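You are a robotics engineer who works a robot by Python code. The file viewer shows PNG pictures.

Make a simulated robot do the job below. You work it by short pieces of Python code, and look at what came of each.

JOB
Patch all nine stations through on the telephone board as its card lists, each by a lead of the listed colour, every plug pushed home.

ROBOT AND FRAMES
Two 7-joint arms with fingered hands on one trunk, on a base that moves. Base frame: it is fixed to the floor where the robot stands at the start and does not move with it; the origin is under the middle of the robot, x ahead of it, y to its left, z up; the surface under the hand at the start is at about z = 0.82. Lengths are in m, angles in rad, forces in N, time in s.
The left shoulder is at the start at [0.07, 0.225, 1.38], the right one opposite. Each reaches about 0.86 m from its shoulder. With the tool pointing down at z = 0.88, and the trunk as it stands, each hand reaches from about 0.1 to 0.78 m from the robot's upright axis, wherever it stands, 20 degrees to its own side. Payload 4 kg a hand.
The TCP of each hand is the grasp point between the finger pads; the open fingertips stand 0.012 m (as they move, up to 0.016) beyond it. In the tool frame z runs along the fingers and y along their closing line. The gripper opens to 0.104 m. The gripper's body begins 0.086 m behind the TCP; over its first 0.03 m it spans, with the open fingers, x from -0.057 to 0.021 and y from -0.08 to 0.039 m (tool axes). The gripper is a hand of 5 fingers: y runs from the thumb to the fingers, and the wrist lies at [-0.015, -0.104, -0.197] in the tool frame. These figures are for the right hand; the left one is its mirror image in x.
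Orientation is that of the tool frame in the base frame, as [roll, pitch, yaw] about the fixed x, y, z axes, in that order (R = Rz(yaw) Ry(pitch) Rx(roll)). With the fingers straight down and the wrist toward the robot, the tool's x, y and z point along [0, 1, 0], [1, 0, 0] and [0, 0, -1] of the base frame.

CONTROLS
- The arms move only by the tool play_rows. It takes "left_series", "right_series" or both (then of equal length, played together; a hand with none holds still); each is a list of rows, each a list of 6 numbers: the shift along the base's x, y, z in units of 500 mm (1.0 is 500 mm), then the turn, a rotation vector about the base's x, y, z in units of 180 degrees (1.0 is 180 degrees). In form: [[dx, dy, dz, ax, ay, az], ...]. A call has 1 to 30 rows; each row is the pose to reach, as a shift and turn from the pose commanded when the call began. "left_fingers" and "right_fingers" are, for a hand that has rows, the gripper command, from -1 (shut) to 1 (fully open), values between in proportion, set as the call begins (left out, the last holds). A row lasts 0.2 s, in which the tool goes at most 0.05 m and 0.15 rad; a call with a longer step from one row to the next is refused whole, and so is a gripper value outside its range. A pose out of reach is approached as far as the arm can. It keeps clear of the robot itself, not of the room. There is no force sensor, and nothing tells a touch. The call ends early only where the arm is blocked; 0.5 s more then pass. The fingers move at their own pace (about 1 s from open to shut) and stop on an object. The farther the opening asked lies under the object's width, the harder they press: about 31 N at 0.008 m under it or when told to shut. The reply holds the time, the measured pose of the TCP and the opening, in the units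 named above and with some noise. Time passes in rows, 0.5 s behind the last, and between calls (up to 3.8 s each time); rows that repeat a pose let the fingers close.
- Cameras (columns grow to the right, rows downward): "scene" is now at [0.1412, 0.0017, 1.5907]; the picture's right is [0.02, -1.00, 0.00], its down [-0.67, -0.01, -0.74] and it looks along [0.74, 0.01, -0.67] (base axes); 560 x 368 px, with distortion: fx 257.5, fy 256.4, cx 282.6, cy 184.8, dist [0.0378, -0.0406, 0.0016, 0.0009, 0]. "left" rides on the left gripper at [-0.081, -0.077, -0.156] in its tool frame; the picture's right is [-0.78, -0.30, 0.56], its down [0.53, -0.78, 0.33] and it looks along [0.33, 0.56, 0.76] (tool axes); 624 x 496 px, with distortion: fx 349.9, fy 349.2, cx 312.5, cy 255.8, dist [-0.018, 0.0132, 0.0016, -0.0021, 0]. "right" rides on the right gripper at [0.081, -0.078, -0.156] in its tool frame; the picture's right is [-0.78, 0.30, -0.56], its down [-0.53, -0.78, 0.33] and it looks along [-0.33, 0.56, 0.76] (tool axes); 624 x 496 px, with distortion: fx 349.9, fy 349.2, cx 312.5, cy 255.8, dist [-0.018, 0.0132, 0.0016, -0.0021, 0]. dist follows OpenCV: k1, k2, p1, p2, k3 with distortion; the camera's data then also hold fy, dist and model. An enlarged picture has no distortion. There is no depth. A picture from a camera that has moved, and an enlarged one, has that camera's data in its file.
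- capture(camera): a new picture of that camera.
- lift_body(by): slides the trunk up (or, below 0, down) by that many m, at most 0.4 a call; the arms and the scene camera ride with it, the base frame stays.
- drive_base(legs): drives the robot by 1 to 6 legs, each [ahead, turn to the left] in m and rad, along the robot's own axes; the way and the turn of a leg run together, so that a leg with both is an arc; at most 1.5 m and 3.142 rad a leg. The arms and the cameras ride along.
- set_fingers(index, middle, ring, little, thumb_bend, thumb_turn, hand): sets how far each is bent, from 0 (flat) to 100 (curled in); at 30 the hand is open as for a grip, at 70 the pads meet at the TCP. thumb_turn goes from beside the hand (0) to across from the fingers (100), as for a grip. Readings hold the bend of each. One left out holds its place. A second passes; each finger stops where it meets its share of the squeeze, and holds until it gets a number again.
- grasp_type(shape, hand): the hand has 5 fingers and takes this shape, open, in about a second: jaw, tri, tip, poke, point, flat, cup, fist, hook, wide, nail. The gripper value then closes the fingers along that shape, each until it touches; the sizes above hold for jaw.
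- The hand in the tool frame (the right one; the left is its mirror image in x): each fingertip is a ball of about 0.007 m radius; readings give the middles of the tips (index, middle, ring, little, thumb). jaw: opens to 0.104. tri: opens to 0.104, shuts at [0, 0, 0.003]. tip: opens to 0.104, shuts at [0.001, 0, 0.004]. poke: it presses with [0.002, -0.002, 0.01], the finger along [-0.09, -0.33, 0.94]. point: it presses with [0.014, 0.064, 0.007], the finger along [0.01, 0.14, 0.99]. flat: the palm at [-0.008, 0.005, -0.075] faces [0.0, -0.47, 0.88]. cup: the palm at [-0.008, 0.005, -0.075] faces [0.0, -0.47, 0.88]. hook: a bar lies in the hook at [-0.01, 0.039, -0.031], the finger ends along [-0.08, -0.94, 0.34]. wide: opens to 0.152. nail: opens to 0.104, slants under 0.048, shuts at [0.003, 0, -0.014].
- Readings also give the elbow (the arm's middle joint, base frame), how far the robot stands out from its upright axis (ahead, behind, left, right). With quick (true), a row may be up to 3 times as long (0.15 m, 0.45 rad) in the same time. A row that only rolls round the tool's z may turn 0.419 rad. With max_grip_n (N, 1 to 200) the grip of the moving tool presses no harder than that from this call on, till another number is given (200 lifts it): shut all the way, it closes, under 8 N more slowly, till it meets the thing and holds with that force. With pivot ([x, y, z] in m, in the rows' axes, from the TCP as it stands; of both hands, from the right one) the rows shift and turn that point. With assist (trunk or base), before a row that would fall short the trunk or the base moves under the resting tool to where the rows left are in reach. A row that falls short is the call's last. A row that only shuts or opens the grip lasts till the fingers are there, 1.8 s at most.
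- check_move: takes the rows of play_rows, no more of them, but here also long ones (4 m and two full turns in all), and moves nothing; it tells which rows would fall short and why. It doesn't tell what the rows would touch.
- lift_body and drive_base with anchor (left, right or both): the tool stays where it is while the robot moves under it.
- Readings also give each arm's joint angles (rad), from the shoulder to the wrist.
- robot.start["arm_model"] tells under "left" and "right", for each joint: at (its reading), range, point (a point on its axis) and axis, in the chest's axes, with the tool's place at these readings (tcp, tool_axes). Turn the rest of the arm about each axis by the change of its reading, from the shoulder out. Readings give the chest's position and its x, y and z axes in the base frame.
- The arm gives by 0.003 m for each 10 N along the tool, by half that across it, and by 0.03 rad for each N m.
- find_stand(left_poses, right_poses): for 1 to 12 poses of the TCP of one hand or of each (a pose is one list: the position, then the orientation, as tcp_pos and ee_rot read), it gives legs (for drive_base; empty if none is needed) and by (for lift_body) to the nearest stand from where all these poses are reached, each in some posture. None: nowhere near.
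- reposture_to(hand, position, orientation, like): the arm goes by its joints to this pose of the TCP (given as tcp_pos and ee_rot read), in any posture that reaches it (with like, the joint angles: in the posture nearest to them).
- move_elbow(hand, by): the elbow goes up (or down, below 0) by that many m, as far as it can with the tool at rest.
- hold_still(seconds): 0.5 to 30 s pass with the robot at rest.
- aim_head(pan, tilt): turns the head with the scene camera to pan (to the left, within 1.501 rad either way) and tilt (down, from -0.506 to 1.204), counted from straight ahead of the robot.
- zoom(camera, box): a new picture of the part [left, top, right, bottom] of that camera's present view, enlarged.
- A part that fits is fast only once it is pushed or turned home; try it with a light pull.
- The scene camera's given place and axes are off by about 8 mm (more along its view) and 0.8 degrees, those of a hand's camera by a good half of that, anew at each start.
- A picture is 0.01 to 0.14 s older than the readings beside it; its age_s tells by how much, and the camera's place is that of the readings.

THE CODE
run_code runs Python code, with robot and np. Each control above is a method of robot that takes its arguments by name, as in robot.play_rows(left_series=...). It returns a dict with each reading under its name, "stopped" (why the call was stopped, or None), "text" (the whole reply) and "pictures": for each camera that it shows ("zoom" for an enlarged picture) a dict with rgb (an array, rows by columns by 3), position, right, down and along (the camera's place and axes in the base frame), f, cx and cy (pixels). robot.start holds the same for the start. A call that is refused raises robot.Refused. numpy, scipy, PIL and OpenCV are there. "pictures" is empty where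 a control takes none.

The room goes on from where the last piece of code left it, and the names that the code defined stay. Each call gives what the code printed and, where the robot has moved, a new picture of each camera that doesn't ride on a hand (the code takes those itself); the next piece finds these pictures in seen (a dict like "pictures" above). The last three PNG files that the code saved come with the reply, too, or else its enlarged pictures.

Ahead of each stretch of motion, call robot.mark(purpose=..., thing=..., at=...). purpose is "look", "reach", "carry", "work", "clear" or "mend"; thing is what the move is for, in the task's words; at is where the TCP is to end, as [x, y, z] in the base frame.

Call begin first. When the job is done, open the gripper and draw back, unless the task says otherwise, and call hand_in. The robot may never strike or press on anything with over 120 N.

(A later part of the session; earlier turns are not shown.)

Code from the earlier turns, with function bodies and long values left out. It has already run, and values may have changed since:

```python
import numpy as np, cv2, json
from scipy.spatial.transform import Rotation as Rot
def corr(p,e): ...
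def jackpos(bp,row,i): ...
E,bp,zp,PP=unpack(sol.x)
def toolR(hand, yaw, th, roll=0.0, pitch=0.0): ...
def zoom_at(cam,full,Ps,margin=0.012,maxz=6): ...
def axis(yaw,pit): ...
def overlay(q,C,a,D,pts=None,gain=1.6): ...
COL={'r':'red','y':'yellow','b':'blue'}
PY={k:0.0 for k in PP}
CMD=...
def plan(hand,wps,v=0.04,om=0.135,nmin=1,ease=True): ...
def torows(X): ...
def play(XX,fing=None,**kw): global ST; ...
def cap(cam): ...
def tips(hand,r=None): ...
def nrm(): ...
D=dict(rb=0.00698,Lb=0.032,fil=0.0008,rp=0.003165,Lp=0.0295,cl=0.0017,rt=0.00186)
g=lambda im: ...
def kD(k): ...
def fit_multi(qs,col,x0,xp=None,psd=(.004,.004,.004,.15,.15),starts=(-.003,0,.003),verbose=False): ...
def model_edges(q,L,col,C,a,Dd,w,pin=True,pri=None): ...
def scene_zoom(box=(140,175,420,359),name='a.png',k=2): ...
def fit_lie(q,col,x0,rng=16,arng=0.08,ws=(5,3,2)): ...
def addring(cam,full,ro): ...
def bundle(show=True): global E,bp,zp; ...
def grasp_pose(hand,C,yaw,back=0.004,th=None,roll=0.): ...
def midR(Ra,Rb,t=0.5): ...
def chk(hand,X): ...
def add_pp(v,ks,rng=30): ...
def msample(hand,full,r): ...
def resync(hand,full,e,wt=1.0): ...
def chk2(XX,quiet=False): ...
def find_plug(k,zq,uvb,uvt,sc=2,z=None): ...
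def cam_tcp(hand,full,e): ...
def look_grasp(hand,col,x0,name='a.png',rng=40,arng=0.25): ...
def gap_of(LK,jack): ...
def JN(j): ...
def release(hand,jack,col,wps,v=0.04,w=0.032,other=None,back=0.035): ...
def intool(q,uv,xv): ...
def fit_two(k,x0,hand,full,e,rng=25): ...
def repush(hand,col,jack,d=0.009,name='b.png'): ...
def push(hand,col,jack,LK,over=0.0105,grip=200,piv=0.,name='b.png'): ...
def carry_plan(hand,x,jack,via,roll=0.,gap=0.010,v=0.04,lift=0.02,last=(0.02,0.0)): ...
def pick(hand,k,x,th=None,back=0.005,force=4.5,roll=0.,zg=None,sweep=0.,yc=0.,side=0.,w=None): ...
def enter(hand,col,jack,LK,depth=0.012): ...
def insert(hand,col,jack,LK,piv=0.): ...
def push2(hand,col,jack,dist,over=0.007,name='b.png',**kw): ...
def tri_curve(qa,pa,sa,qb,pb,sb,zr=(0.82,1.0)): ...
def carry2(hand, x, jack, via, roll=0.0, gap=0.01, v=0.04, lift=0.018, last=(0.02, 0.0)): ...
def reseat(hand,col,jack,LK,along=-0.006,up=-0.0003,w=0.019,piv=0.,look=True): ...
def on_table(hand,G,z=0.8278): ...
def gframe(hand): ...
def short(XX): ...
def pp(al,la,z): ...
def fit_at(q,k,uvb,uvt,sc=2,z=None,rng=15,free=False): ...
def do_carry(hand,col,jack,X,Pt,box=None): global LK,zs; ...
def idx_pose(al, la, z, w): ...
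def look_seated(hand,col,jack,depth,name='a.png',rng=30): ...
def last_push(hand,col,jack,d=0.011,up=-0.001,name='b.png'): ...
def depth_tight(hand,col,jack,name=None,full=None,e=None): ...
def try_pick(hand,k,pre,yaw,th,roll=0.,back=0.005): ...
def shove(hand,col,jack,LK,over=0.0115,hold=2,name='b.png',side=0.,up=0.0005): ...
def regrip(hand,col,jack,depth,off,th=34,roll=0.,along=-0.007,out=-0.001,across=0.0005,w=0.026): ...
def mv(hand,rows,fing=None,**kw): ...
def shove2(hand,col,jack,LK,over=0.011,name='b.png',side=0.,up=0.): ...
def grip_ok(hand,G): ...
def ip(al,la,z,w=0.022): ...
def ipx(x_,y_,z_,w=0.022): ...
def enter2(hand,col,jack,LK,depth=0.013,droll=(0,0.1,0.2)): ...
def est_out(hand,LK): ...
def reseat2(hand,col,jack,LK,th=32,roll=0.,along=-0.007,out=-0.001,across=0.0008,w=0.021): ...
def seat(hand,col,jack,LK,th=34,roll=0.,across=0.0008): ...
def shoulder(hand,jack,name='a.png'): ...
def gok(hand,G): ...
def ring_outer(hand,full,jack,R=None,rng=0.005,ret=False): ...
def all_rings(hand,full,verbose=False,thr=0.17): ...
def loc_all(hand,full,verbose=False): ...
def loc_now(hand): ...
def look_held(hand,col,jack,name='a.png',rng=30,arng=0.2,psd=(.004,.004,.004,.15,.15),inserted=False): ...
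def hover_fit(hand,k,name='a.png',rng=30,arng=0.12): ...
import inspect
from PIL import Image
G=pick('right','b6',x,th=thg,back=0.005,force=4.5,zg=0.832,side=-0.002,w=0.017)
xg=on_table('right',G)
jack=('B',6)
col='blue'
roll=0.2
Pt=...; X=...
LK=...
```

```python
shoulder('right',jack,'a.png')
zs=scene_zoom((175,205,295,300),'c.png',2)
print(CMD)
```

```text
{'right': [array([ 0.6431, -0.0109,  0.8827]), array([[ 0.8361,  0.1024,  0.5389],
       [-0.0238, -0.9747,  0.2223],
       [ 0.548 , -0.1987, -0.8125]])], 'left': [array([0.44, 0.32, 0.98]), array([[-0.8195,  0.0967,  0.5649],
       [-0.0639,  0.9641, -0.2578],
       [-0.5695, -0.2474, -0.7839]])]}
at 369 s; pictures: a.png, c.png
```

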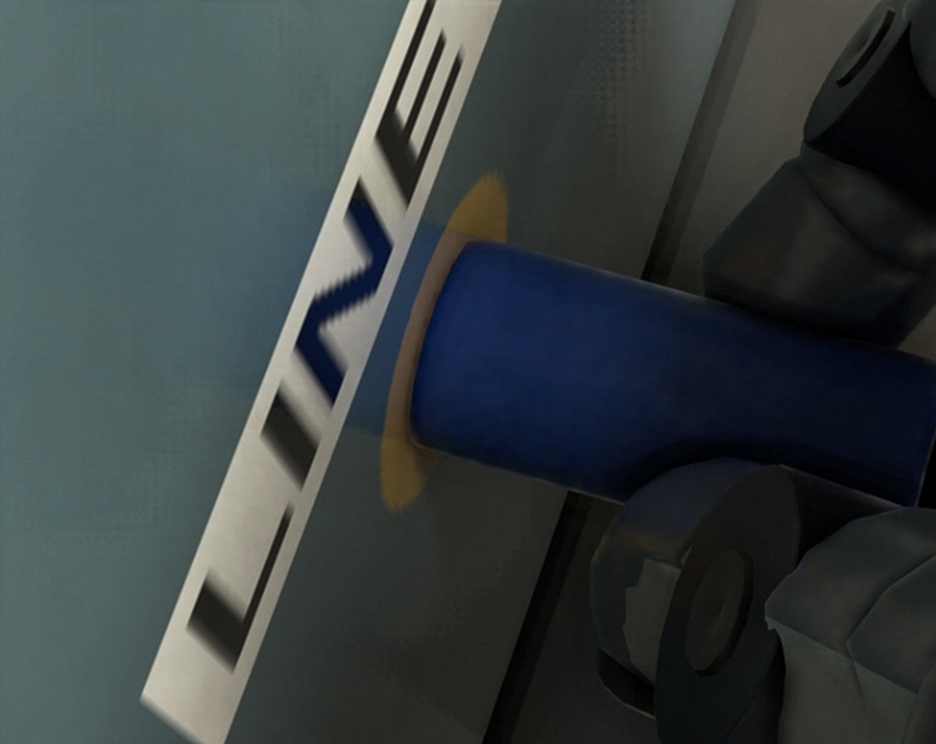

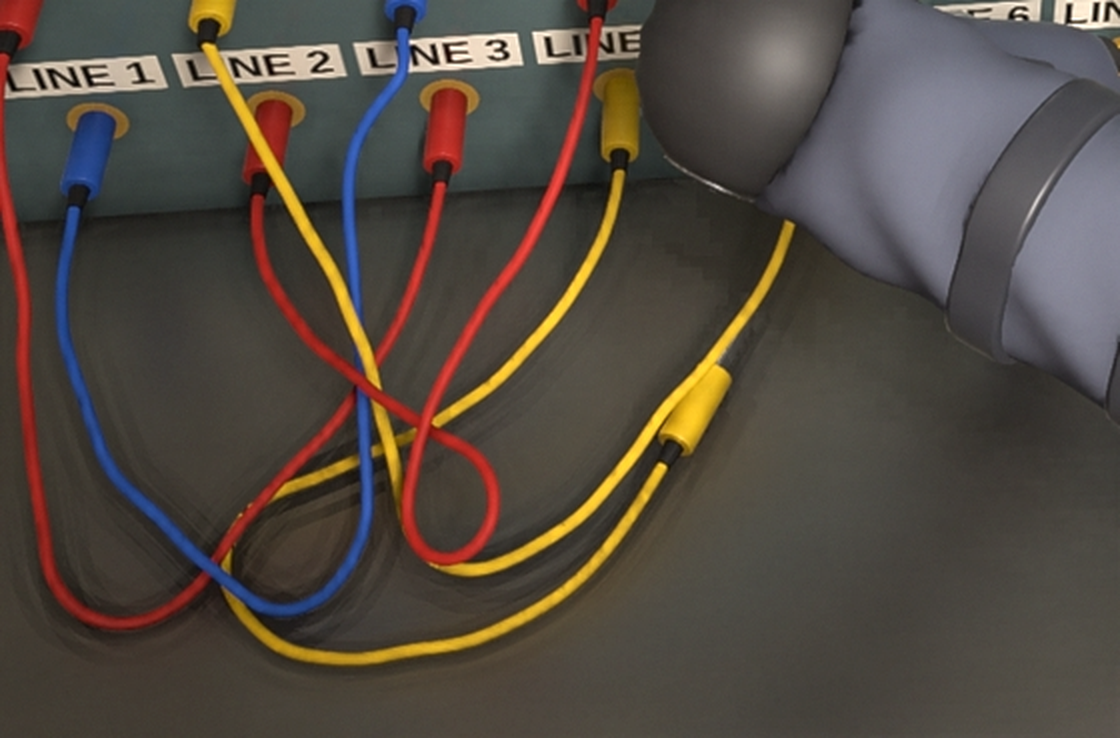

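```python
ov=find_plug('y2',zs,(697,408),(752,325))
Image.fromarray(ov).resize((1120,738)).save('a.png')
fr=cap('right'); Image.fromarray(fr['rgb']).resize((1248,992)).save('b.png')
xy=np.r_[PP['y2'],zp,PY['y2'],0]
n=nrm()
def test_pose(hand,P,R):
    P0,R0_=CMD[hand]
    X=plan(hand,[(P0-R0_[:,2]*0.035+[0,0,0.03],R0_),(P,R)],v=0.04)
    return short({hand:X})
for th in (32,40,48):
  for roll in (0,0.3,0.5):
    Pg,Rg=grasp_pose('right',xy[:2],xy[3],back=0.005,th=np.radians(th),roll=roll)
    print('right',th,roll,test_pose('right',Pg,Rg))
```

```text
y2 [ 0.5439  0.0866  0.8274 -0.3771  0.    ] {'side': (27, 32), 'front': (9, 10), 'rear': (4, 4), 'pin': (9, 13), 'tip': (3, 3)}
right 32 0 fall short: row 6, 7, 8 (row 6: the arm would meet the robot's body; short by 0.026 m and 0.07 rad; no clear posture reaches the last pose from here; 
right 32 0.3 fall short: row 6, 7, 8 (row 6: the arm would meet the robot's body; short by 0.013 m and 0.035 rad; the last pose is in reach with the trunk moved by
right 32 0.5 fall short: row 6, 7, 8 (row 6: the arm would meet the robot's body; short by 0.006 m and 0.017 rad; another posture of the arm reaches the last pose;
right 40 0 fall short: row 6, 7, 8 (row 6: the arm would meet the robot's body; short by 0.031 m and 0.087 rad; no clear posture reaches the last pose from here;
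right 40 0.3 fall short: row 6, 7, 8 (row 6: the arm would meet the robot's body; short by 0.024 m and 0.07 rad; the last pose is in reach with the trunk moved by 
right 40 0.5 fall short: row 6, 7, 8 (row 6: the arm would meet the robot's body; short by 0.018 m and 0.052 rad; another posture of the arm reaches the last pose;
right 48 0 fall short: row 6, 7, 8 (row 6: the arm would meet the robot's body; short by 0.037 m and 0.122 rad; no clear posture reaches the last pose from here;
right 48 0.3 fall short: row 6, 7, 8 (row 6: the arm would meet the robot's body; short by 0.032 m and 0.105 rad; the last pose is in reach with the trunk moved by
right 48 0.5 fall short: row 6, 7, 8 (row 6: the arm would meet the robot's body; short by 0.028 m and 0.105 rad; the last pose is in reach with the trunk moved by
at 369 s; pictures: scene, a.png, b.png
```

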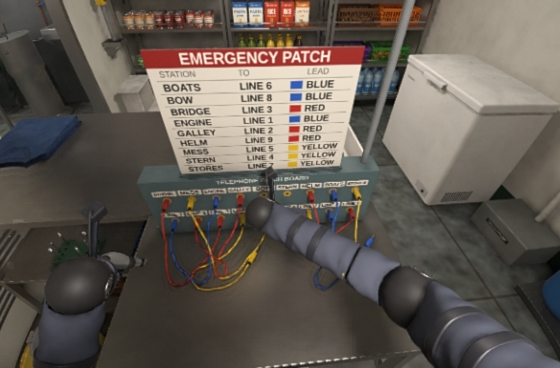

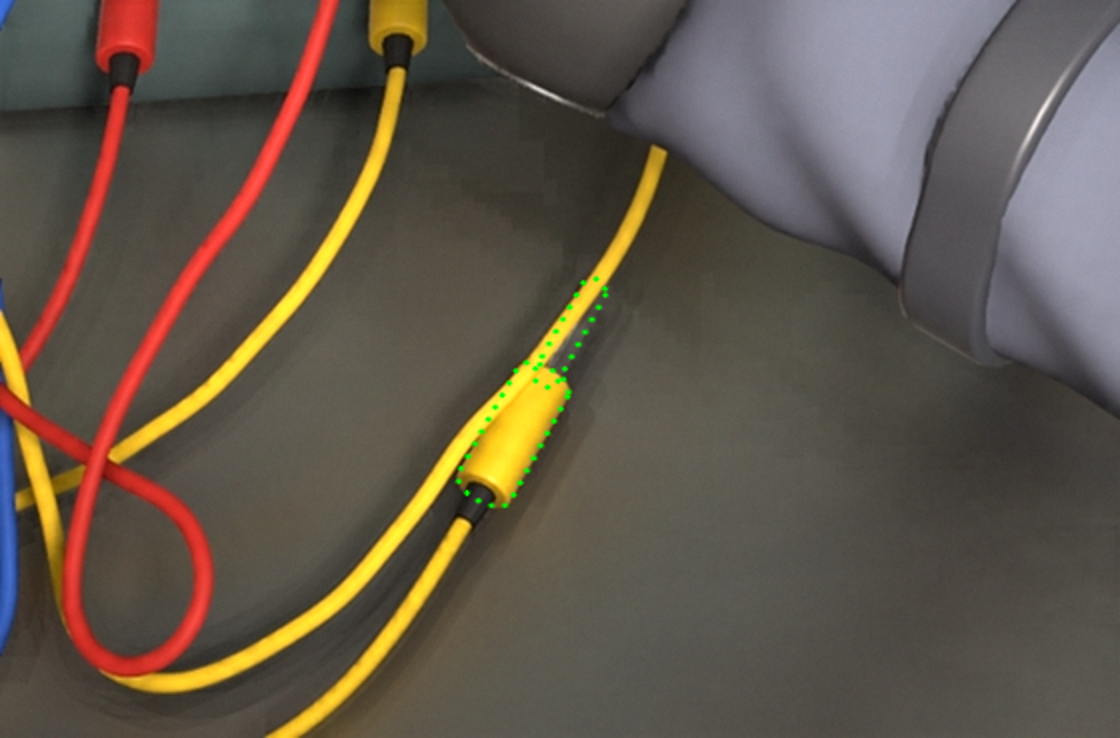

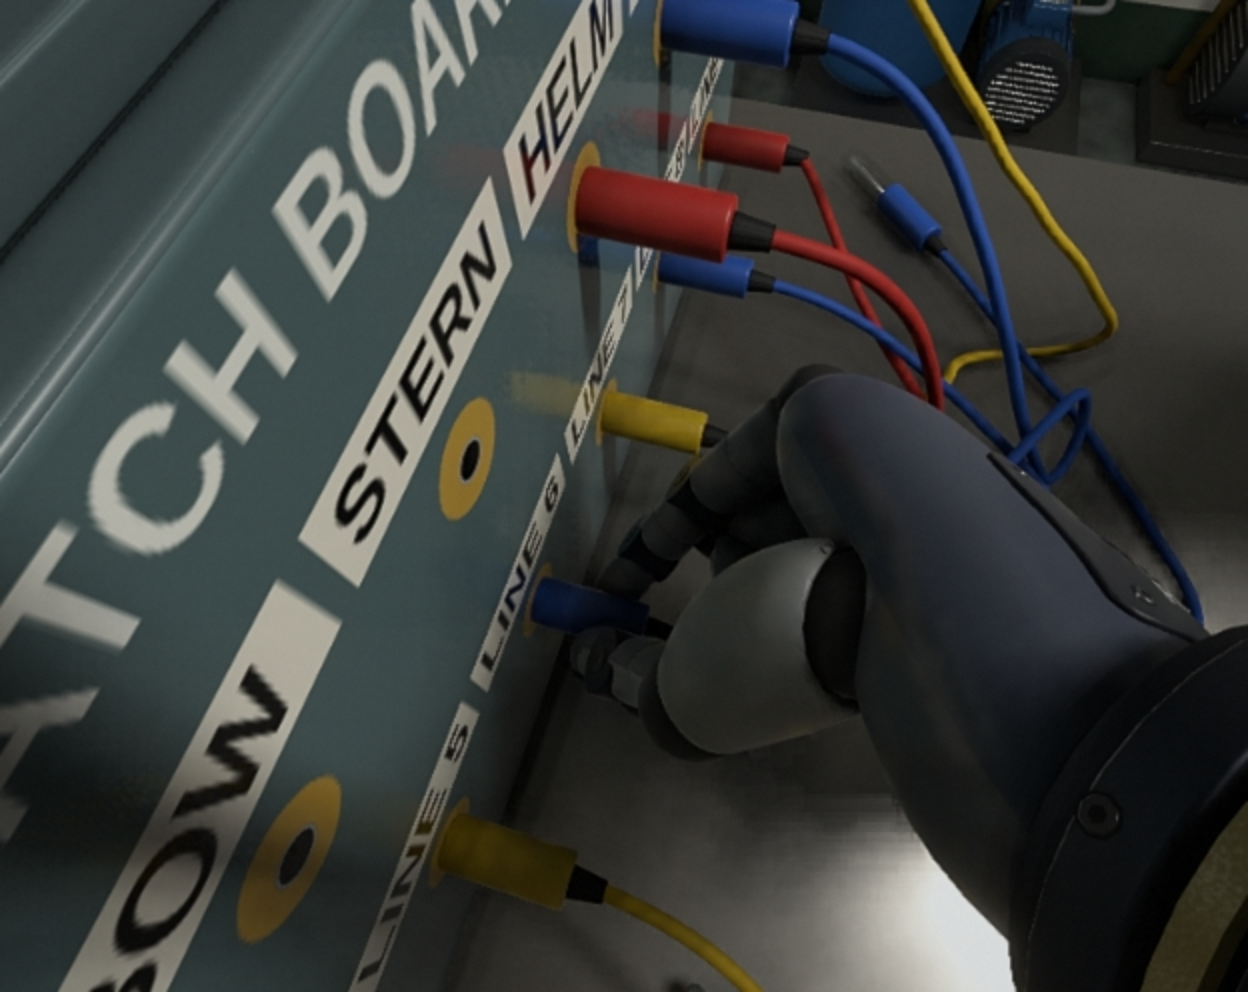

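```python
def test_full(hand,P,R):
    P0,R0_=CMD[hand]
    X=plan(hand,[(P0-R0_[:,2]*0.035+[0,0,0.03],R0_),(P+[0,0,0.03],R),(P,R)],v=0.04)
    t=robot.check_move(**{hand+'_series':torows(X)})['text']
    return 'OK' if 'fall short' not in t else t[t.find('fall short'):].split('\n')[0][:330]
for th in (15,22,30):
  for yc in (0,0.2,0.35):
    for roll in (0.1,):
        Pg,Rg=grasp_pose('right',xy[:2],xy[3]+yc,back=0.005,th=np.radians(th),roll=roll)
        print('right',th,yc,roll,test_full('right',Pg,Rg))
```

```text
right 15 0 0.1 fall short: row 6, 7, 8 (row 6: the arm would meet the robot's body; short by 0.028 m and 0.105 rad; no clear posture reaches the last pose from here; it does with the base 0.1 m ahead and 0.0 to the left and the trunk moved by -0.15; it does with the tool turned by [0.471, -0.192, 0.14] rad about the base axes; with assist the 
right 15 0.2 0.1 fall short: row 6, 7, 8 (row 6: the arm would meet the robot's body; short by 0.012 m and 0.035 rad; the last pose is in reach with the trunk moved by -0.15 m; with assist the robot looks for a place from which the rows are in reach)
right 15 0.35 0.1 fall short: row 7, 8 (row 7: the arm would meet the robot's body; short by 0.028 m and 0.017 rad; the last pose is in reach with the trunk moved by -0.1 m; with assist the robot looks for a place from which the rows are in reach)
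right 22 0 0.1 fall short: row 6, 7, 8 (row 6: the arm would meet the robot's body; short by 0.031 m and 0.105 rad; no clear posture reaches the last pose from here; it does with the base 0.1 m ahead and 0.0 to the left and the trunk moved by -0.15; it does with the tool turned by [0.436, -0.192, 0.192] rad about the base axes; with assist the
right 22 0.2 0.1 fall short: row 6, 7, 8 (row 6: the arm would meet the robot's body; short by 0.011 m and 0.017 rad; the last pose is in reach with the trunk moved by -0.1 m; with assist the robot looks for a place from which the rows are in reach)
right 22 0.35 0.1 fall short: row 7, 8 (row 7: the arm would meet the robot's body; short by 0.021 m and 0.017 rad; the last pose is in reach with the trunk moved by -0.05 m; with assist the robot looks for a place from which the rows are in reach)
right 30 0 0.1 fall short: row 6, 7, 8 (row 6: the arm would meet the robot's body; short by 0.039 m and 0.122 rad; no clear posture reaches the last pose from here; it does with the base 0.1 m ahead and 0.0 to the left and the trunk moved by -0.15; it does with the tool turned by [0.419, -0.192, 0.262] rad about the base axes; with assist the
right 30 0.2 0.1 fall short: row 6, 7, 8 (row 6: the arm would meet the robot's body; short by 0.014 m and 0.017 rad; the last pose is in reach with the trunk moved by -0.1 m; with assist the robot looks for a place from which the rows are in reach)
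right 30 0.35 0.1 fall short: row 7, 8 (row 7: the arm would meet the robot's body; short by 0.022 m and 0.0 rad; the last pose is in reach with the trunk moved by -0.05 m; with assist the robot looks for a place from which the rows are in reach)
at 369 s; pictures: scene
```

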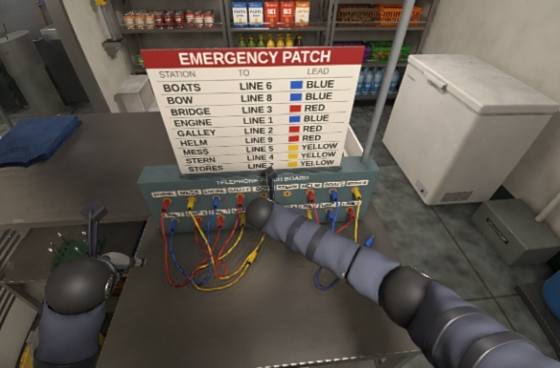

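```python
J6=jackpos(bp,'T',6)
def rows_for(hand,wps,v=0.15):
    return plan(hand,wps,v=v,om=0.4)
P0,R0_=CMD['right']
Rpark=toolR('right',-0.35,np.radians(34),0.1)
Xr=plan('right',[(P0-R0_[:,2]*0.035,R0_),((0.55,-0.05,0.98),R0_),((0.52,-0.2,1.0),midR(R0_,Rpark)),((0.54,-0.33,0.96),Rpark)],v=0.12,om=0.4)
print(len(Xr),short({'right':Xr}))
def left_test(th,roll,thp=32):
    Pg,Rg=grasp_pose('left',xy[:2],xy[3],back=0.005,th=np.radians(thp))
    R1=toolR('left',bp[3],np.radians(th),roll)
    Pa=J6-n*0.062; Pb=J6-n*0.012
    X=plan('left',[(Pg+[0,0,0.03],Rg),(Pg,Rg),(Pg+[0,0,0.04],Rg),(Pa-n*0.02,R1),(Pa,R1),(Pb,R1)],v=0.05,om=0.2)
    X=np.r_[np.zeros((3,6)),X]
    N=len(X)
    t=robot.check_move(left_series=torows(X),right_series=torows(np.r_[Xr,np.repeat(Xr[-1:],N-len(Xr),0)]))['text']
    return N,('OK' if 'fall short' not in t else t[t.find('fall short'):].split('\n')[0][:200])
for th in (25,34,42):
    for roll in (0.2,0.35,0.5,0.65,0.8):
        print(th,roll,left_test(th,roll))
```

```text
5 OK
25 0.2 (16, 'OK')
25 0.35 (17, 'OK')
25 0.5 (17, 'OK')
25 0.65 (18, 'OK')
25 0.8 (18, 'OK')
34 0.2 (16, 'OK')
34 0.35 (17, 'OK')
34 0.5 (17, 'OK')
34 0.65 (18, 'OK')
34 0.8 (18, 'OK')
42 0.2 (17, 'OK')
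42 0.35 (17, 'OK')
42 0.5 (17, 'OK')
42 0.65 (18, 'OK')
42 0.8 (18, 'OK')
at 369 s; pictures: scene
```

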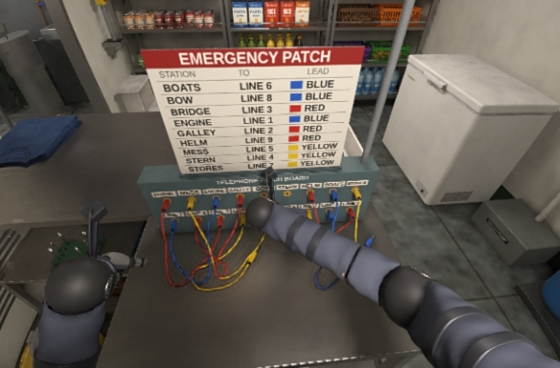

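```python
for roll in (0,0.1): print(roll,left_test(34,roll))
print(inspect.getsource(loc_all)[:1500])
# where b4 lies now
zs=scene_zoom((300,200,420,300),'c.png',2)
```

```text
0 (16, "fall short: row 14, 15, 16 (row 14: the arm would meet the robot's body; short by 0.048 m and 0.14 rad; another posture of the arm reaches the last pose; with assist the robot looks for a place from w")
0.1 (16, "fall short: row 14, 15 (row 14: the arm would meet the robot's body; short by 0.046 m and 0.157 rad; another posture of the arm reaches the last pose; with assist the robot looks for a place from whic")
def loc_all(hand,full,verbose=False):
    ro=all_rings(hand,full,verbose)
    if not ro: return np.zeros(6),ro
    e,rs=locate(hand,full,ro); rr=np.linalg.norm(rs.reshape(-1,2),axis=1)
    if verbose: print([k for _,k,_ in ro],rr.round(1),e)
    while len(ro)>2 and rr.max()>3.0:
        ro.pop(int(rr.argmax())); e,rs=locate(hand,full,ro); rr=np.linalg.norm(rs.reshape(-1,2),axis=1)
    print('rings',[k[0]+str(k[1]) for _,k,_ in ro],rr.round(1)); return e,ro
at 369 s; pictures: scene, c.png
```

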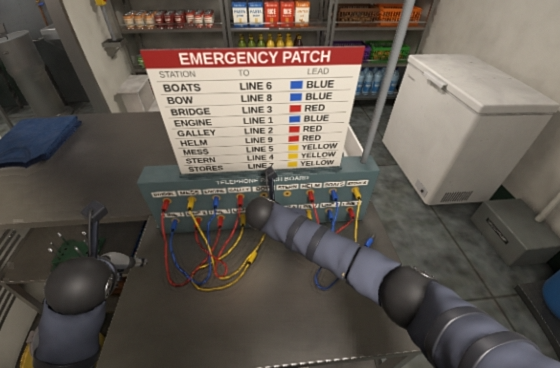

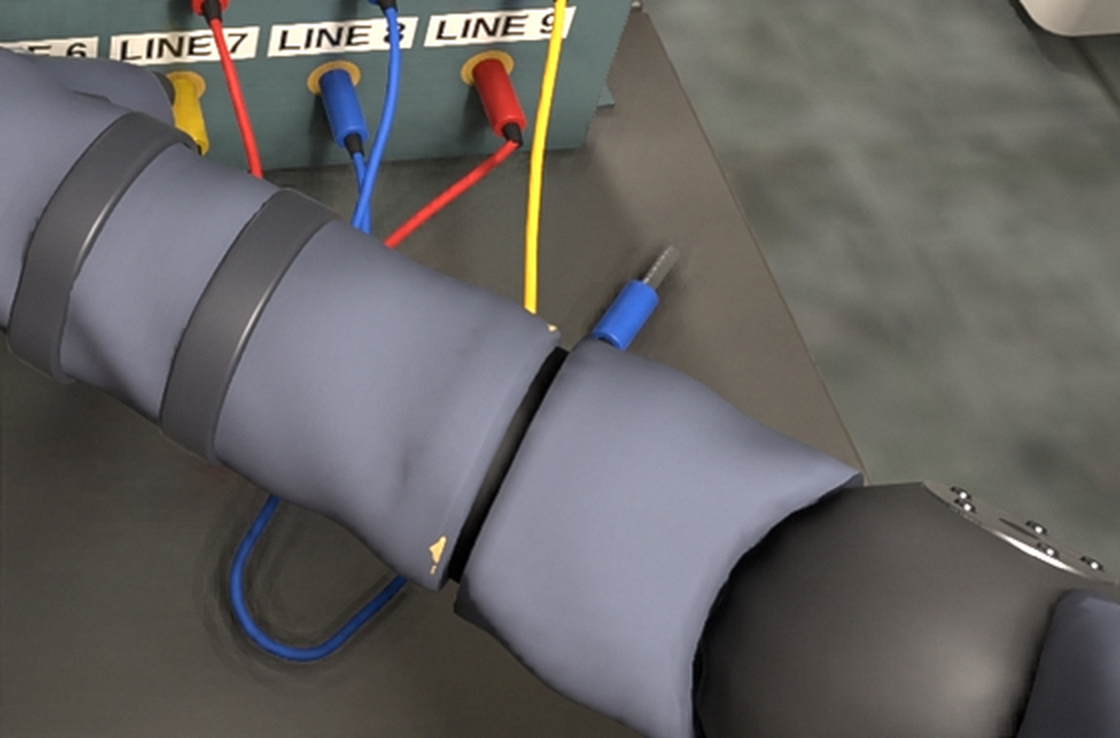

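```python
ov=find_plug('b4',zs,(628,315),(673,250))
e,ro=loc_all('right',fr); qf=corr(fr,E['right']+e)
z=zoom_at('right',fr,[np.r_[PP['b4'],zp]-axis(PY['b4'],0)*0.03,np.r_[PP['b4'],zp]+axis(PY['b4'],0)*0.05],0.014); q=corr(z,E['right']+e)
F=fit_lie(q,'blue',np.r_[PP['b4'],zp,PY['b4'],0],rng=20,arng=0.12); print(F['x'],F['parts'])
Image.fromarray(overlay(q,F['x'][:3],axis(*F['x'][3:5]),D,None,1.8)).save('a.png')
xb=np.r_[(F['x'][:2]+PP['b4'])/2,zp,(F['x'][3]+PY['b4'])/2,0]; PP['b4']=xb[:2]; PY['b4']=xb[3]
thg=np.radians(32)
Pg,Rg=grasp_pose('right',xb[:2],xb[3]+0.05,back=0.005,th=thg)
P0,R0_=CMD['right']
a4=axis(xb[3],0); l4=np.array([-a4[1],a4[0],0])
Ph=Pg+[-0.008,0,0.028]
wps=[((0.575,-0.025,0.955),R0_),((0.53,-0.12,1.0),toolR('right',-0.05,np.radians(34),0.2)),((0.525,-0.25,0.975),toolR('right',-0.35,np.radians(33),0.1)),((0.55,-0.30,0.90),toolR('right',-0.55,np.radians(32),0.03)),(Ph-l4*0.025+[0,0,0.004],Rg),(Ph,Rg)]
X=plan('right',[(P0-R0_[:,2]*0.035,R0_)]+wps,v=0.042); print(len(X),Ph,short({'right':X}))
```

```text
b4 [ 0.5978 -0.2569  0.8274 -0.6951 -0.    ] {'side': (34, 34), 'front': (11, 11), 'rear': (2, 2), 'pin': (19, 21), 'tip': (5, 5)}
rings ['T5', 'T6', 'T7', 'B5', 'B6', 'B7', 'B9'] [2.  0.2 1.  0.5 1.8 0.7 0.9]
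[ 0.598  -0.2568  0.8274 -0.6961 -0.    ] {'side': (112, 112), 'front': (26, 37), 'rear': (15, 15), 'pin': (74, 74), 'tip': (18, 18)}
14 [ 0.5837 -0.2534  0.8605] fall short: row 6 (row 6: the arm would meet the robot's body; short by 0.026 m and 0.052 rad; another posture of the arm reaches the last pose; with
at 369 s; pictures: scene, a.png
```

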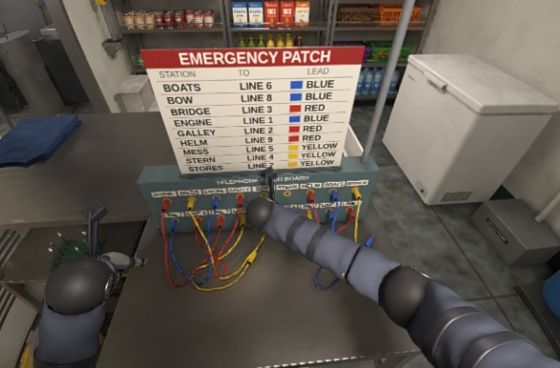

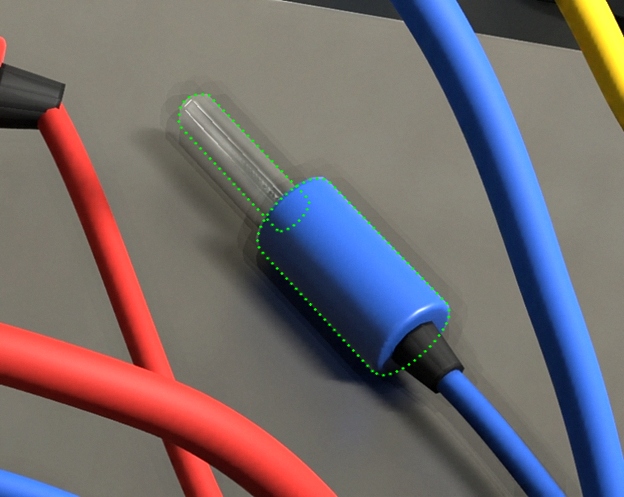

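```python
wps=[((0.565,-0.022,0.95),toolR('right',0.1,np.radians(34),0.25)),((0.53,-0.11,0.99),toolR('right',0.08,np.radians(35),0.28)),((0.525,-0.24,0.975),toolR('right',-0.2,np.radians(34),0.18)),((0.55,-0.30,0.90),toolR('right',-0.52,np.radians(32),0.05)),(Ph-l4*0.025+[0,0,0.004],Rg),(Ph,Rg)]
X=plan('right',[(P0-R0_[:,2]*0.035,R0_)]+wps,v=0.042); s=short({'right':np.r_[np.zeros((1,6)),X]}); print(len(X),Ph,s)
if s=='OK':
    r=release('right',('B',6),'blue',wps,v=0.042,w=0.024)
    H=hover_fit('right','b4')
    Image.fromarray(H['full']['rgb']).resize((1248,992)).save('b.png')
    zs=scene_zoom((230,175,440,320),'c.png',2)
```

```text
14 [ 0.5837 -0.2534  0.8605] OK
OK
right rows 15 tcp [0.5845, -0.2552, 0.8602] err mm [ 0.8 -1.8 -0.3] rot [-0.002  0.003  0.001] w 0.0253 q [ 0.57 -0.03 -0.38  1.12 -0.63 -1.92  2.58]
["right joints allow a turn about the tool's z of: [0.698, -6.283]"]
rings ['B9'] [0.]
lying [ 0.5986 -0.2568  0.8274 -0.6937 -0.    ] {'side': (66, 66), 'front': (29, 32), 'rear': (0, 0), 'pin': (99, 99), 'tip': (16, 16)} moved [ 0.0007  0.     -0.      0.0019 -0.    ]
free [ 0.5987 -0.2569  0.8273 -0.6953 -0.005 ] tip [ 0.6336 -0.286   0.827 ] 97 115 0.23
true-CMD mm [ 0.6 -2.3 -0.3]
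at 374 s; pictures: scene, a.png, b.png, c.png
```

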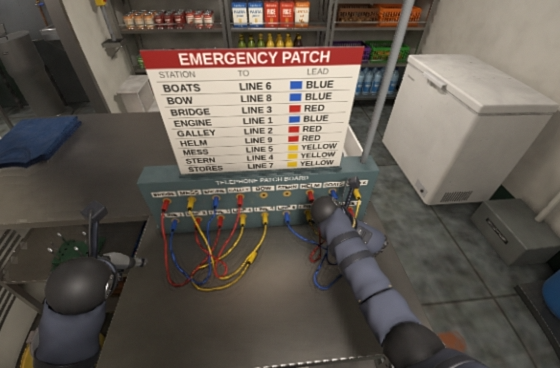

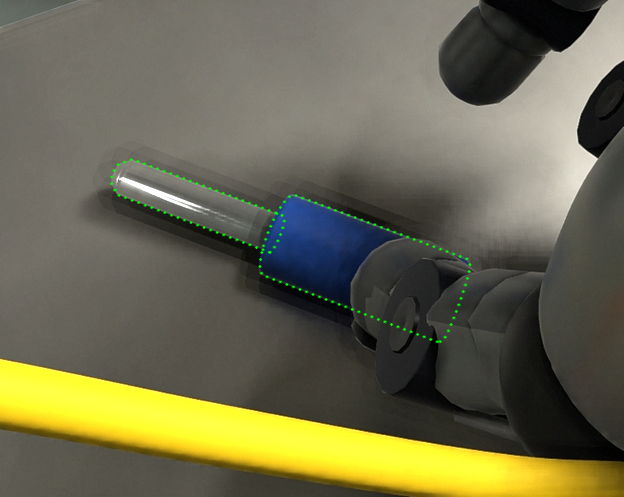

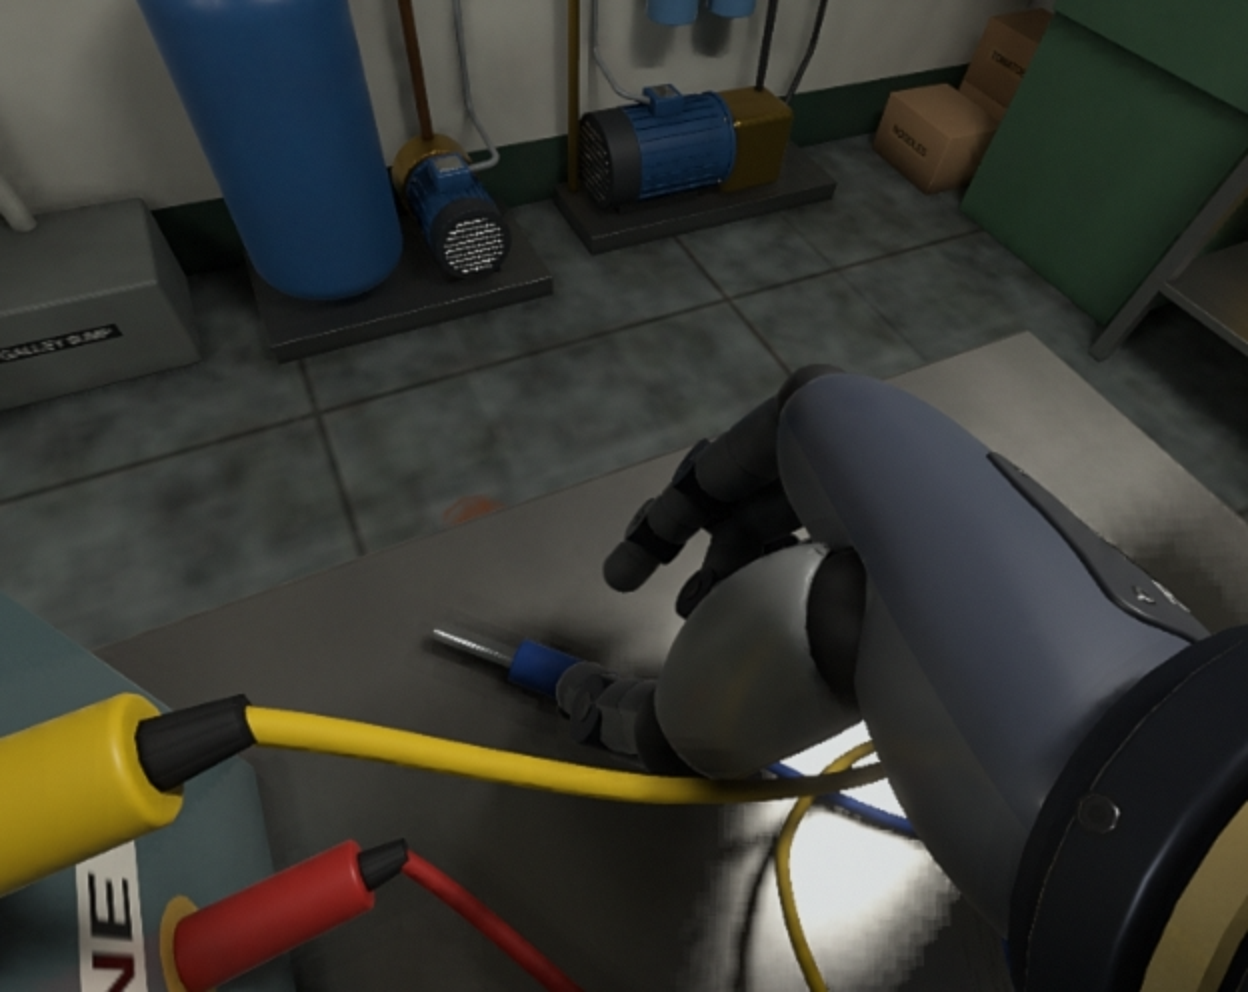

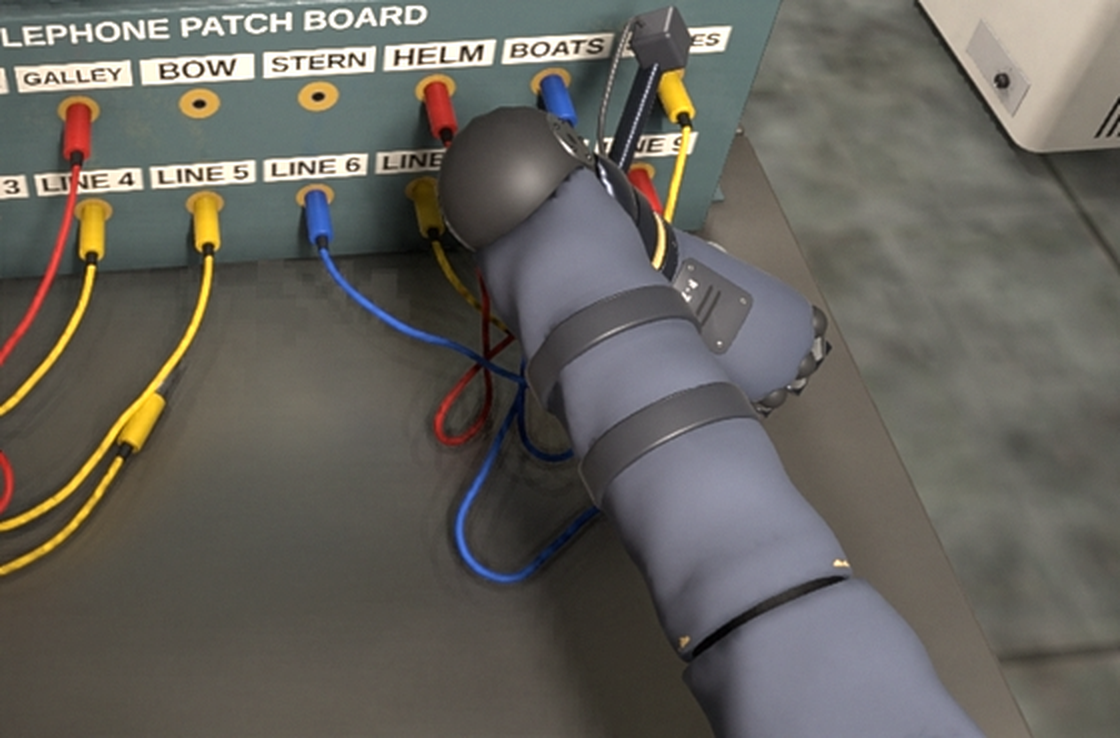

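```python
z=robot.zoom(camera='right',box=[365,345,475,435])['pictures']['zoom']
Image.fromarray(z['rgb']).resize((z['rgb'].shape[1]*2,z['rgb'].shape[0]*2),Image.LANCZOS).save('a.png')
# earlier view, from the hand at LINE 6
Image.fromarray(np.clip(fr['rgb'][130:270,430:590]*1.6,0,255).astype(np.uint8)).resize((1120,980),Image.LANCZOS).save('b.png')
```

```text
at 374 s; pictures: a.png, b.png
```

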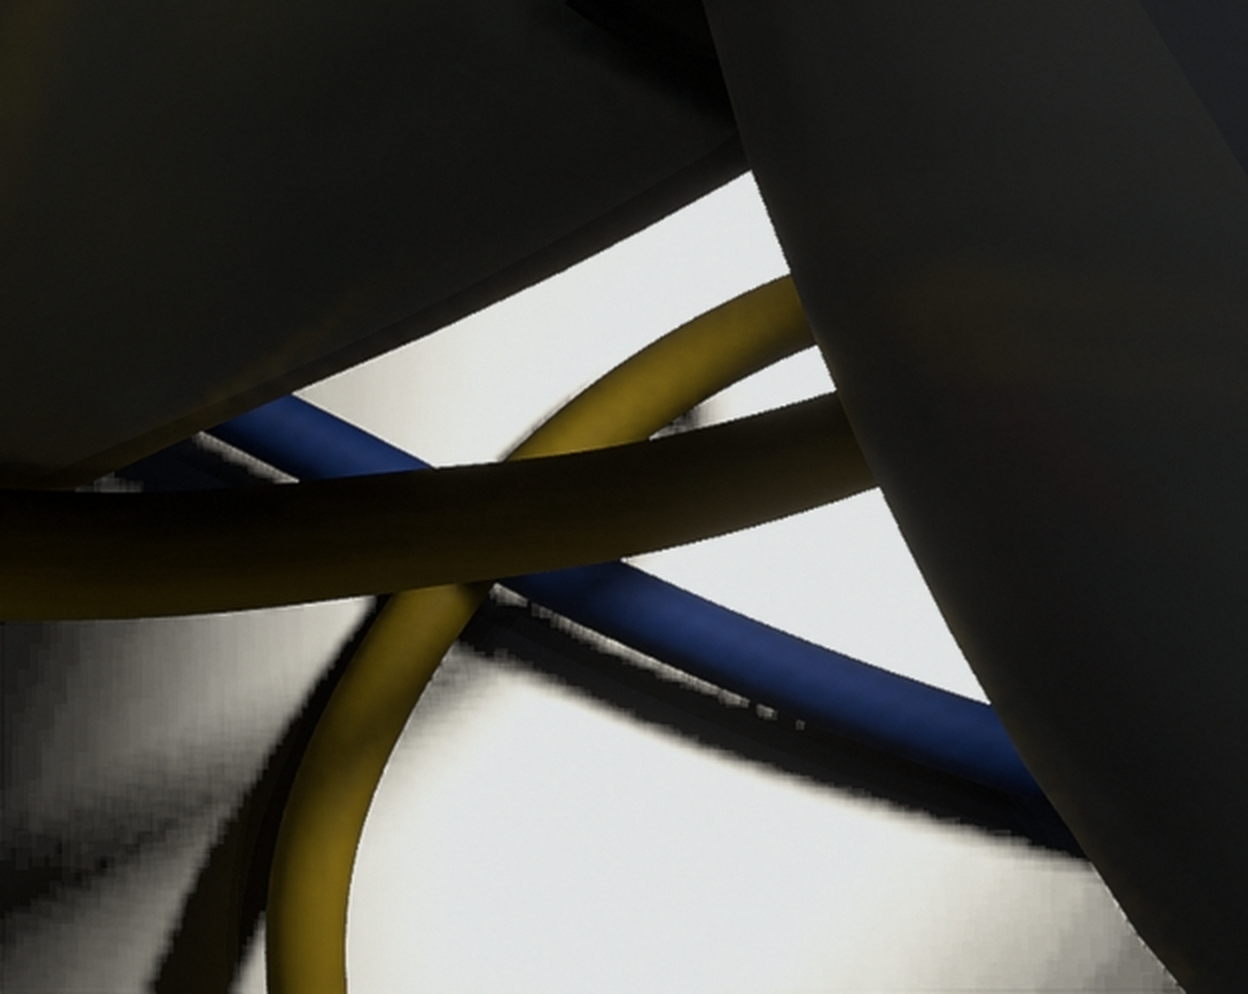

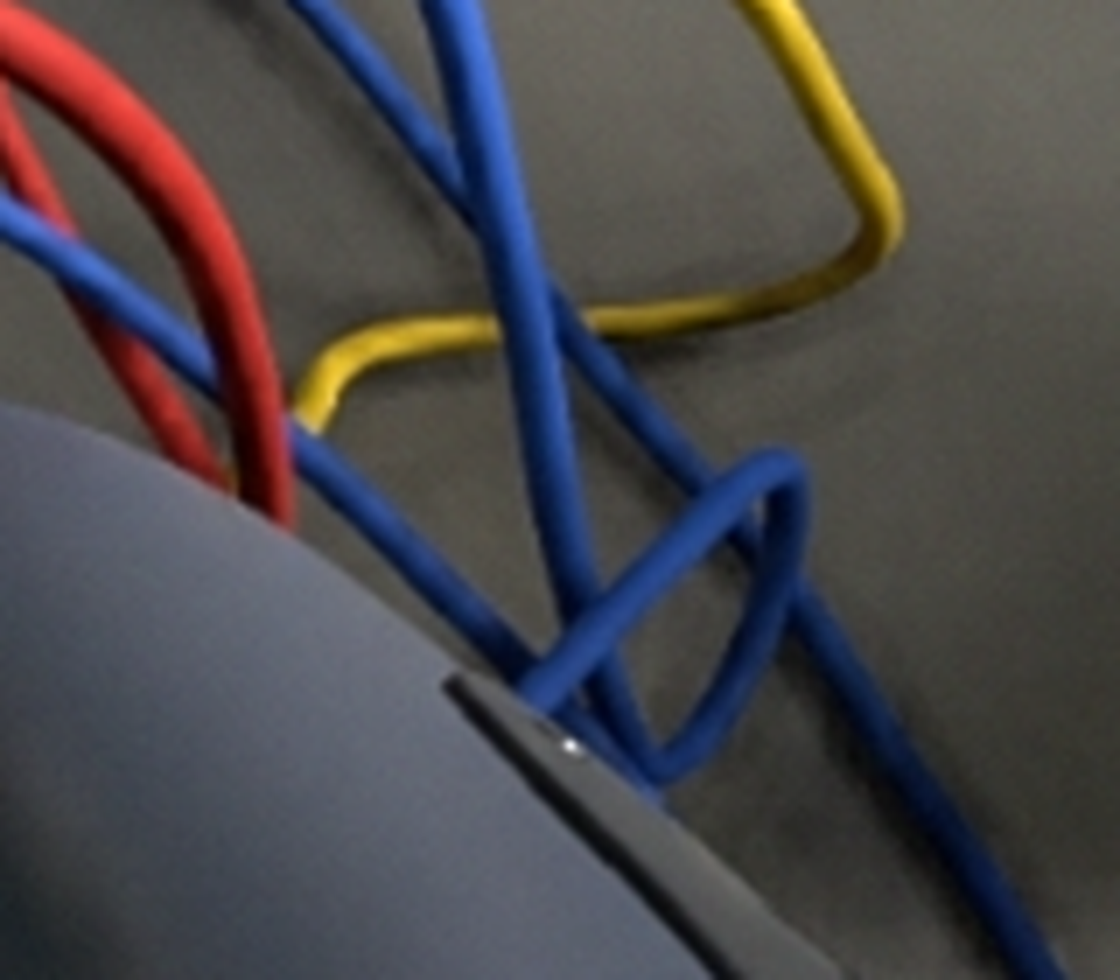

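```python
x=(H['F']['x']+np.r_[H['F2']['x'][:2],zp,H['F2']['x'][3],0])/2
Pg,Rg=grasp_pose('right',x[:2],x[3]+0.05,back=0.005,th=thg)
print(short({'right':plan('right',[(Pg+[0,0,0.01],Rg),(Pg,Rg)],v=0.015)}))
robot.mark(purpose='reach',thing='blue plug for BOW',at=Pg.tolist())
G=pick('right','b4',x,th=thg,back=0.005,force=4.5,zg=0.8318,yc=0.05)
print(gok('right',G))
xg=on_table('right',G); jack=('T',5); col='blue'
via=[((0.575,-0.33,0.875),-0.66,33,0.0),((0.505,-0.345,0.905),-0.5,35,0.05),((0.455,-0.25,0.935),-0.2,36,0.15),((0.46,-0.12,0.955),0.05,36,0.28),((0.505,-0.005,0.975),0.12,35,0.32),((0.555,0.04,0.975),0.105,34,0.3)]
X,Pt=carry2('right',xg,jack,via,0.3,v=0.038,gap=0.012,last=(0.012,0.001))
print(len(X),Pt,short({'right':X}))
```

```text
OK
right rows 4 tcp [0.5927, -0.2524, 0.8319] err mm [0.2 1.  0.1] rot [0.    0.003 0.002] w 0.0254 q [ 0.61 -0.03 -0.43  0.97 -0.56 -1.85  2.67]
["right joints allow a turn about the tool's z of: [0.698, -3.665]"]
right rows 3 tcp [0.5923, -0.2521, 0.8322] err mm [-0.2  1.3  0.4] rot [0.    0.003 0.002] w 0.0029 q [ 0.61 -0.03 -0.43  0.98 -0.56 -1.85  2.67]
["right joints allow a turn about the tool's z of: [0.698, -3.665]"]
[[ 0.0011  0.0099  0.0051]
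 [ 0.0007 -0.0141  0.0044]] 375.9
rings ['B9'] [0.]
seen tcp [ 0.5929 -0.2523  0.8325] -CMD mm [0.4 1.1 0.7] 1
grasp [ 0.6002 -0.2556  0.8277 -0.721  -0.0099] tip [ 0.6344 -0.2857  0.8272] 324 327 0.12
 k 0.994 {'side': (232, 251), 'front': (84, 106), 'rear': (8, 8), 'pin': (299, 299), 'tip': (28, 28)} moved [ 0.0015  0.0012  0.0003 -0.0265 -0.0099]
 pads mid: along -4.6 above axis 1.3 mm
sep 0.024
True
19 [0.5938 0.0444 0.9681] fall short: row 16 (row 16: the arm would meet the robot's body; short by 0.025 m and 0.0 rad; another posture of the arm reaches the last pose; with
at 376 s; pictures: scene, a.png
```

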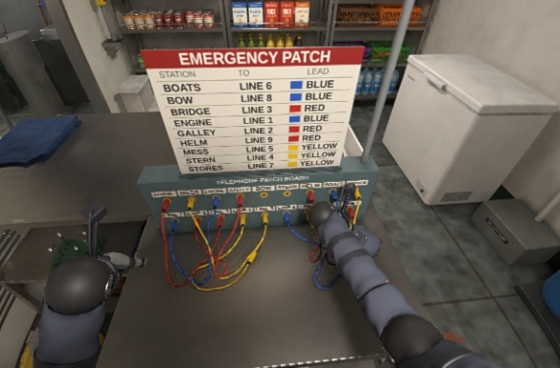

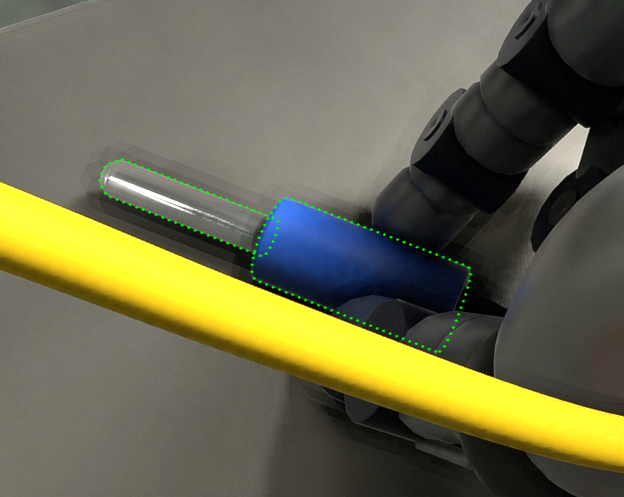

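```python
J5=jackpos(bp,'T',5)
def try_carry(via,roll,th2=34,roll2=None):
    X,Pt=carry2('right',xg,jack,via,roll,v=0.038,gap=0.012,last=(0.012,0.001))
    R1=toolR('right',bp[3],np.radians(th2),roll if roll2 is None else roll2); P0,R0_=CMD['right']
    rv=Rot.from_matrix(R1@R0_.T).as_rotvec()
    ex=np.array([np.r_[Pt+n*0.025-P0,X[-1,3:]],np.r_[J5-n*0.043-P0,rv],np.r_[J5-n*0.012-P0,rv]])
    return len(X),short({'right':np.r_[X,ex]})
for roll in (0.3,0.4,0.5):
  for th in (30,35):
    via=[((0.575,-0.33,0.875),-0.66,33,0.0),((0.505,-0.345,0.905),-0.5,35,0.05),((0.46,-0.25,0.935),-0.2,36,0.17),((0.47,-0.12,0.955),0.08,th,roll),((0.525,-0.015,0.975),0.18,th,roll+0.08),((0.562,0.033,0.975),0.15,th,roll+0.04)]
    print(roll,th,try_carry(via,roll))
```

```text
0.3 30 (19, 'OK')
0.3 35 (19, 'OK')
0.4 30 (19, 'OK')
0.4 35 (19, 'OK')
0.5 30 (19, 'OK')
0.5 35 (19, 'OK')
at 376 s; pictures: scene
```

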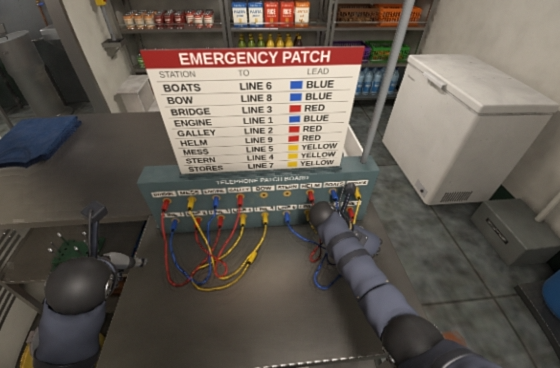

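```python
roll=0.35
via=[((0.58,-0.335,0.872),-0.66,33,0.0),((0.51,-0.36,0.90),-0.52,35,0.05),((0.46,-0.255,0.932),-0.2,36,0.17),((0.47,-0.12,0.955),0.08,33,roll),((0.525,-0.015,0.975),0.18,33,roll+0.08),((0.562,0.033,0.975),0.15,33,roll+0.04)]
print(try_carry(via,roll))
X,Pt=carry2('right',xg,jack,via,roll,v=0.036,gap=0.012,last=(0.012,0.001))
P0,R0_=CMD['right']
Pabs=P0+X[:,:3]; Rabs=[Rot.from_rotvec(v_).as_matrix()@R0_ for v_ in X[:,3:]]
print(Pabs.round(3))
k1=int(np.argmin(np.linalg.norm(Pabs-[0.46,-0.23,0.935],axis=1)))+1
robot.mark(purpose='carry',thing='blue plug to BOW',at=Pt.tolist())
if chk2({'right':X}):
    play({'right':X[:k1]})
    print(tips('right')[[0,4]])
    Image.fromarray(cap('right')['rgb']).resize((1248,992)).save('b.png')
    zs=scene_zoom((230,175,470,335),'c.png',2)
```

```text
(19, 'OK')
[[ 0.592 -0.255  0.853]
 [ 0.589 -0.288  0.863]
 [ 0.584 -0.322  0.868]
 [ 0.565 -0.346  0.88 ]
 [ 0.533 -0.356  0.891]
 [ 0.501 -0.357  0.905]
 [ 0.481 -0.331  0.915]
 [ 0.468 -0.299  0.923]
 [ 0.461 -0.265  0.93 ]
 [ 0.46  -0.231  0.937]
 [ 0.462 -0.196  0.943]
 [ 0.465 -0.162  0.948]
 [ 0.469 -0.127  0.954]
 [ 0.477 -0.094  0.961]
 [ 0.493 -0.063  0.968]
 [ 0.512 -0.034  0.974]
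 [ 0.531 -0.005  0.975]
 [ 0.552  0.024  0.975]
 [ 0.58   0.043  0.969]
 [ 0.594  0.044  0.968]]
OK
right rows 10 tcp [0.4601, -0.2301, 0.9379] err mm [-0.3  0.9  1. ] rot [-0.004 -0.004 -0.005] w 0.0 q [ 0.07  0.18 -0.42  2.16 -0.55 -1.93  2.16]
["right joints allow a turn about the tool's z of: [0.349, -2.967]"]
[[ 0.0011  0.0099  0.0051]
 [-0.0008 -0.0132  0.0044]]
at 378 s; pictures: scene, b.png, c.png
```

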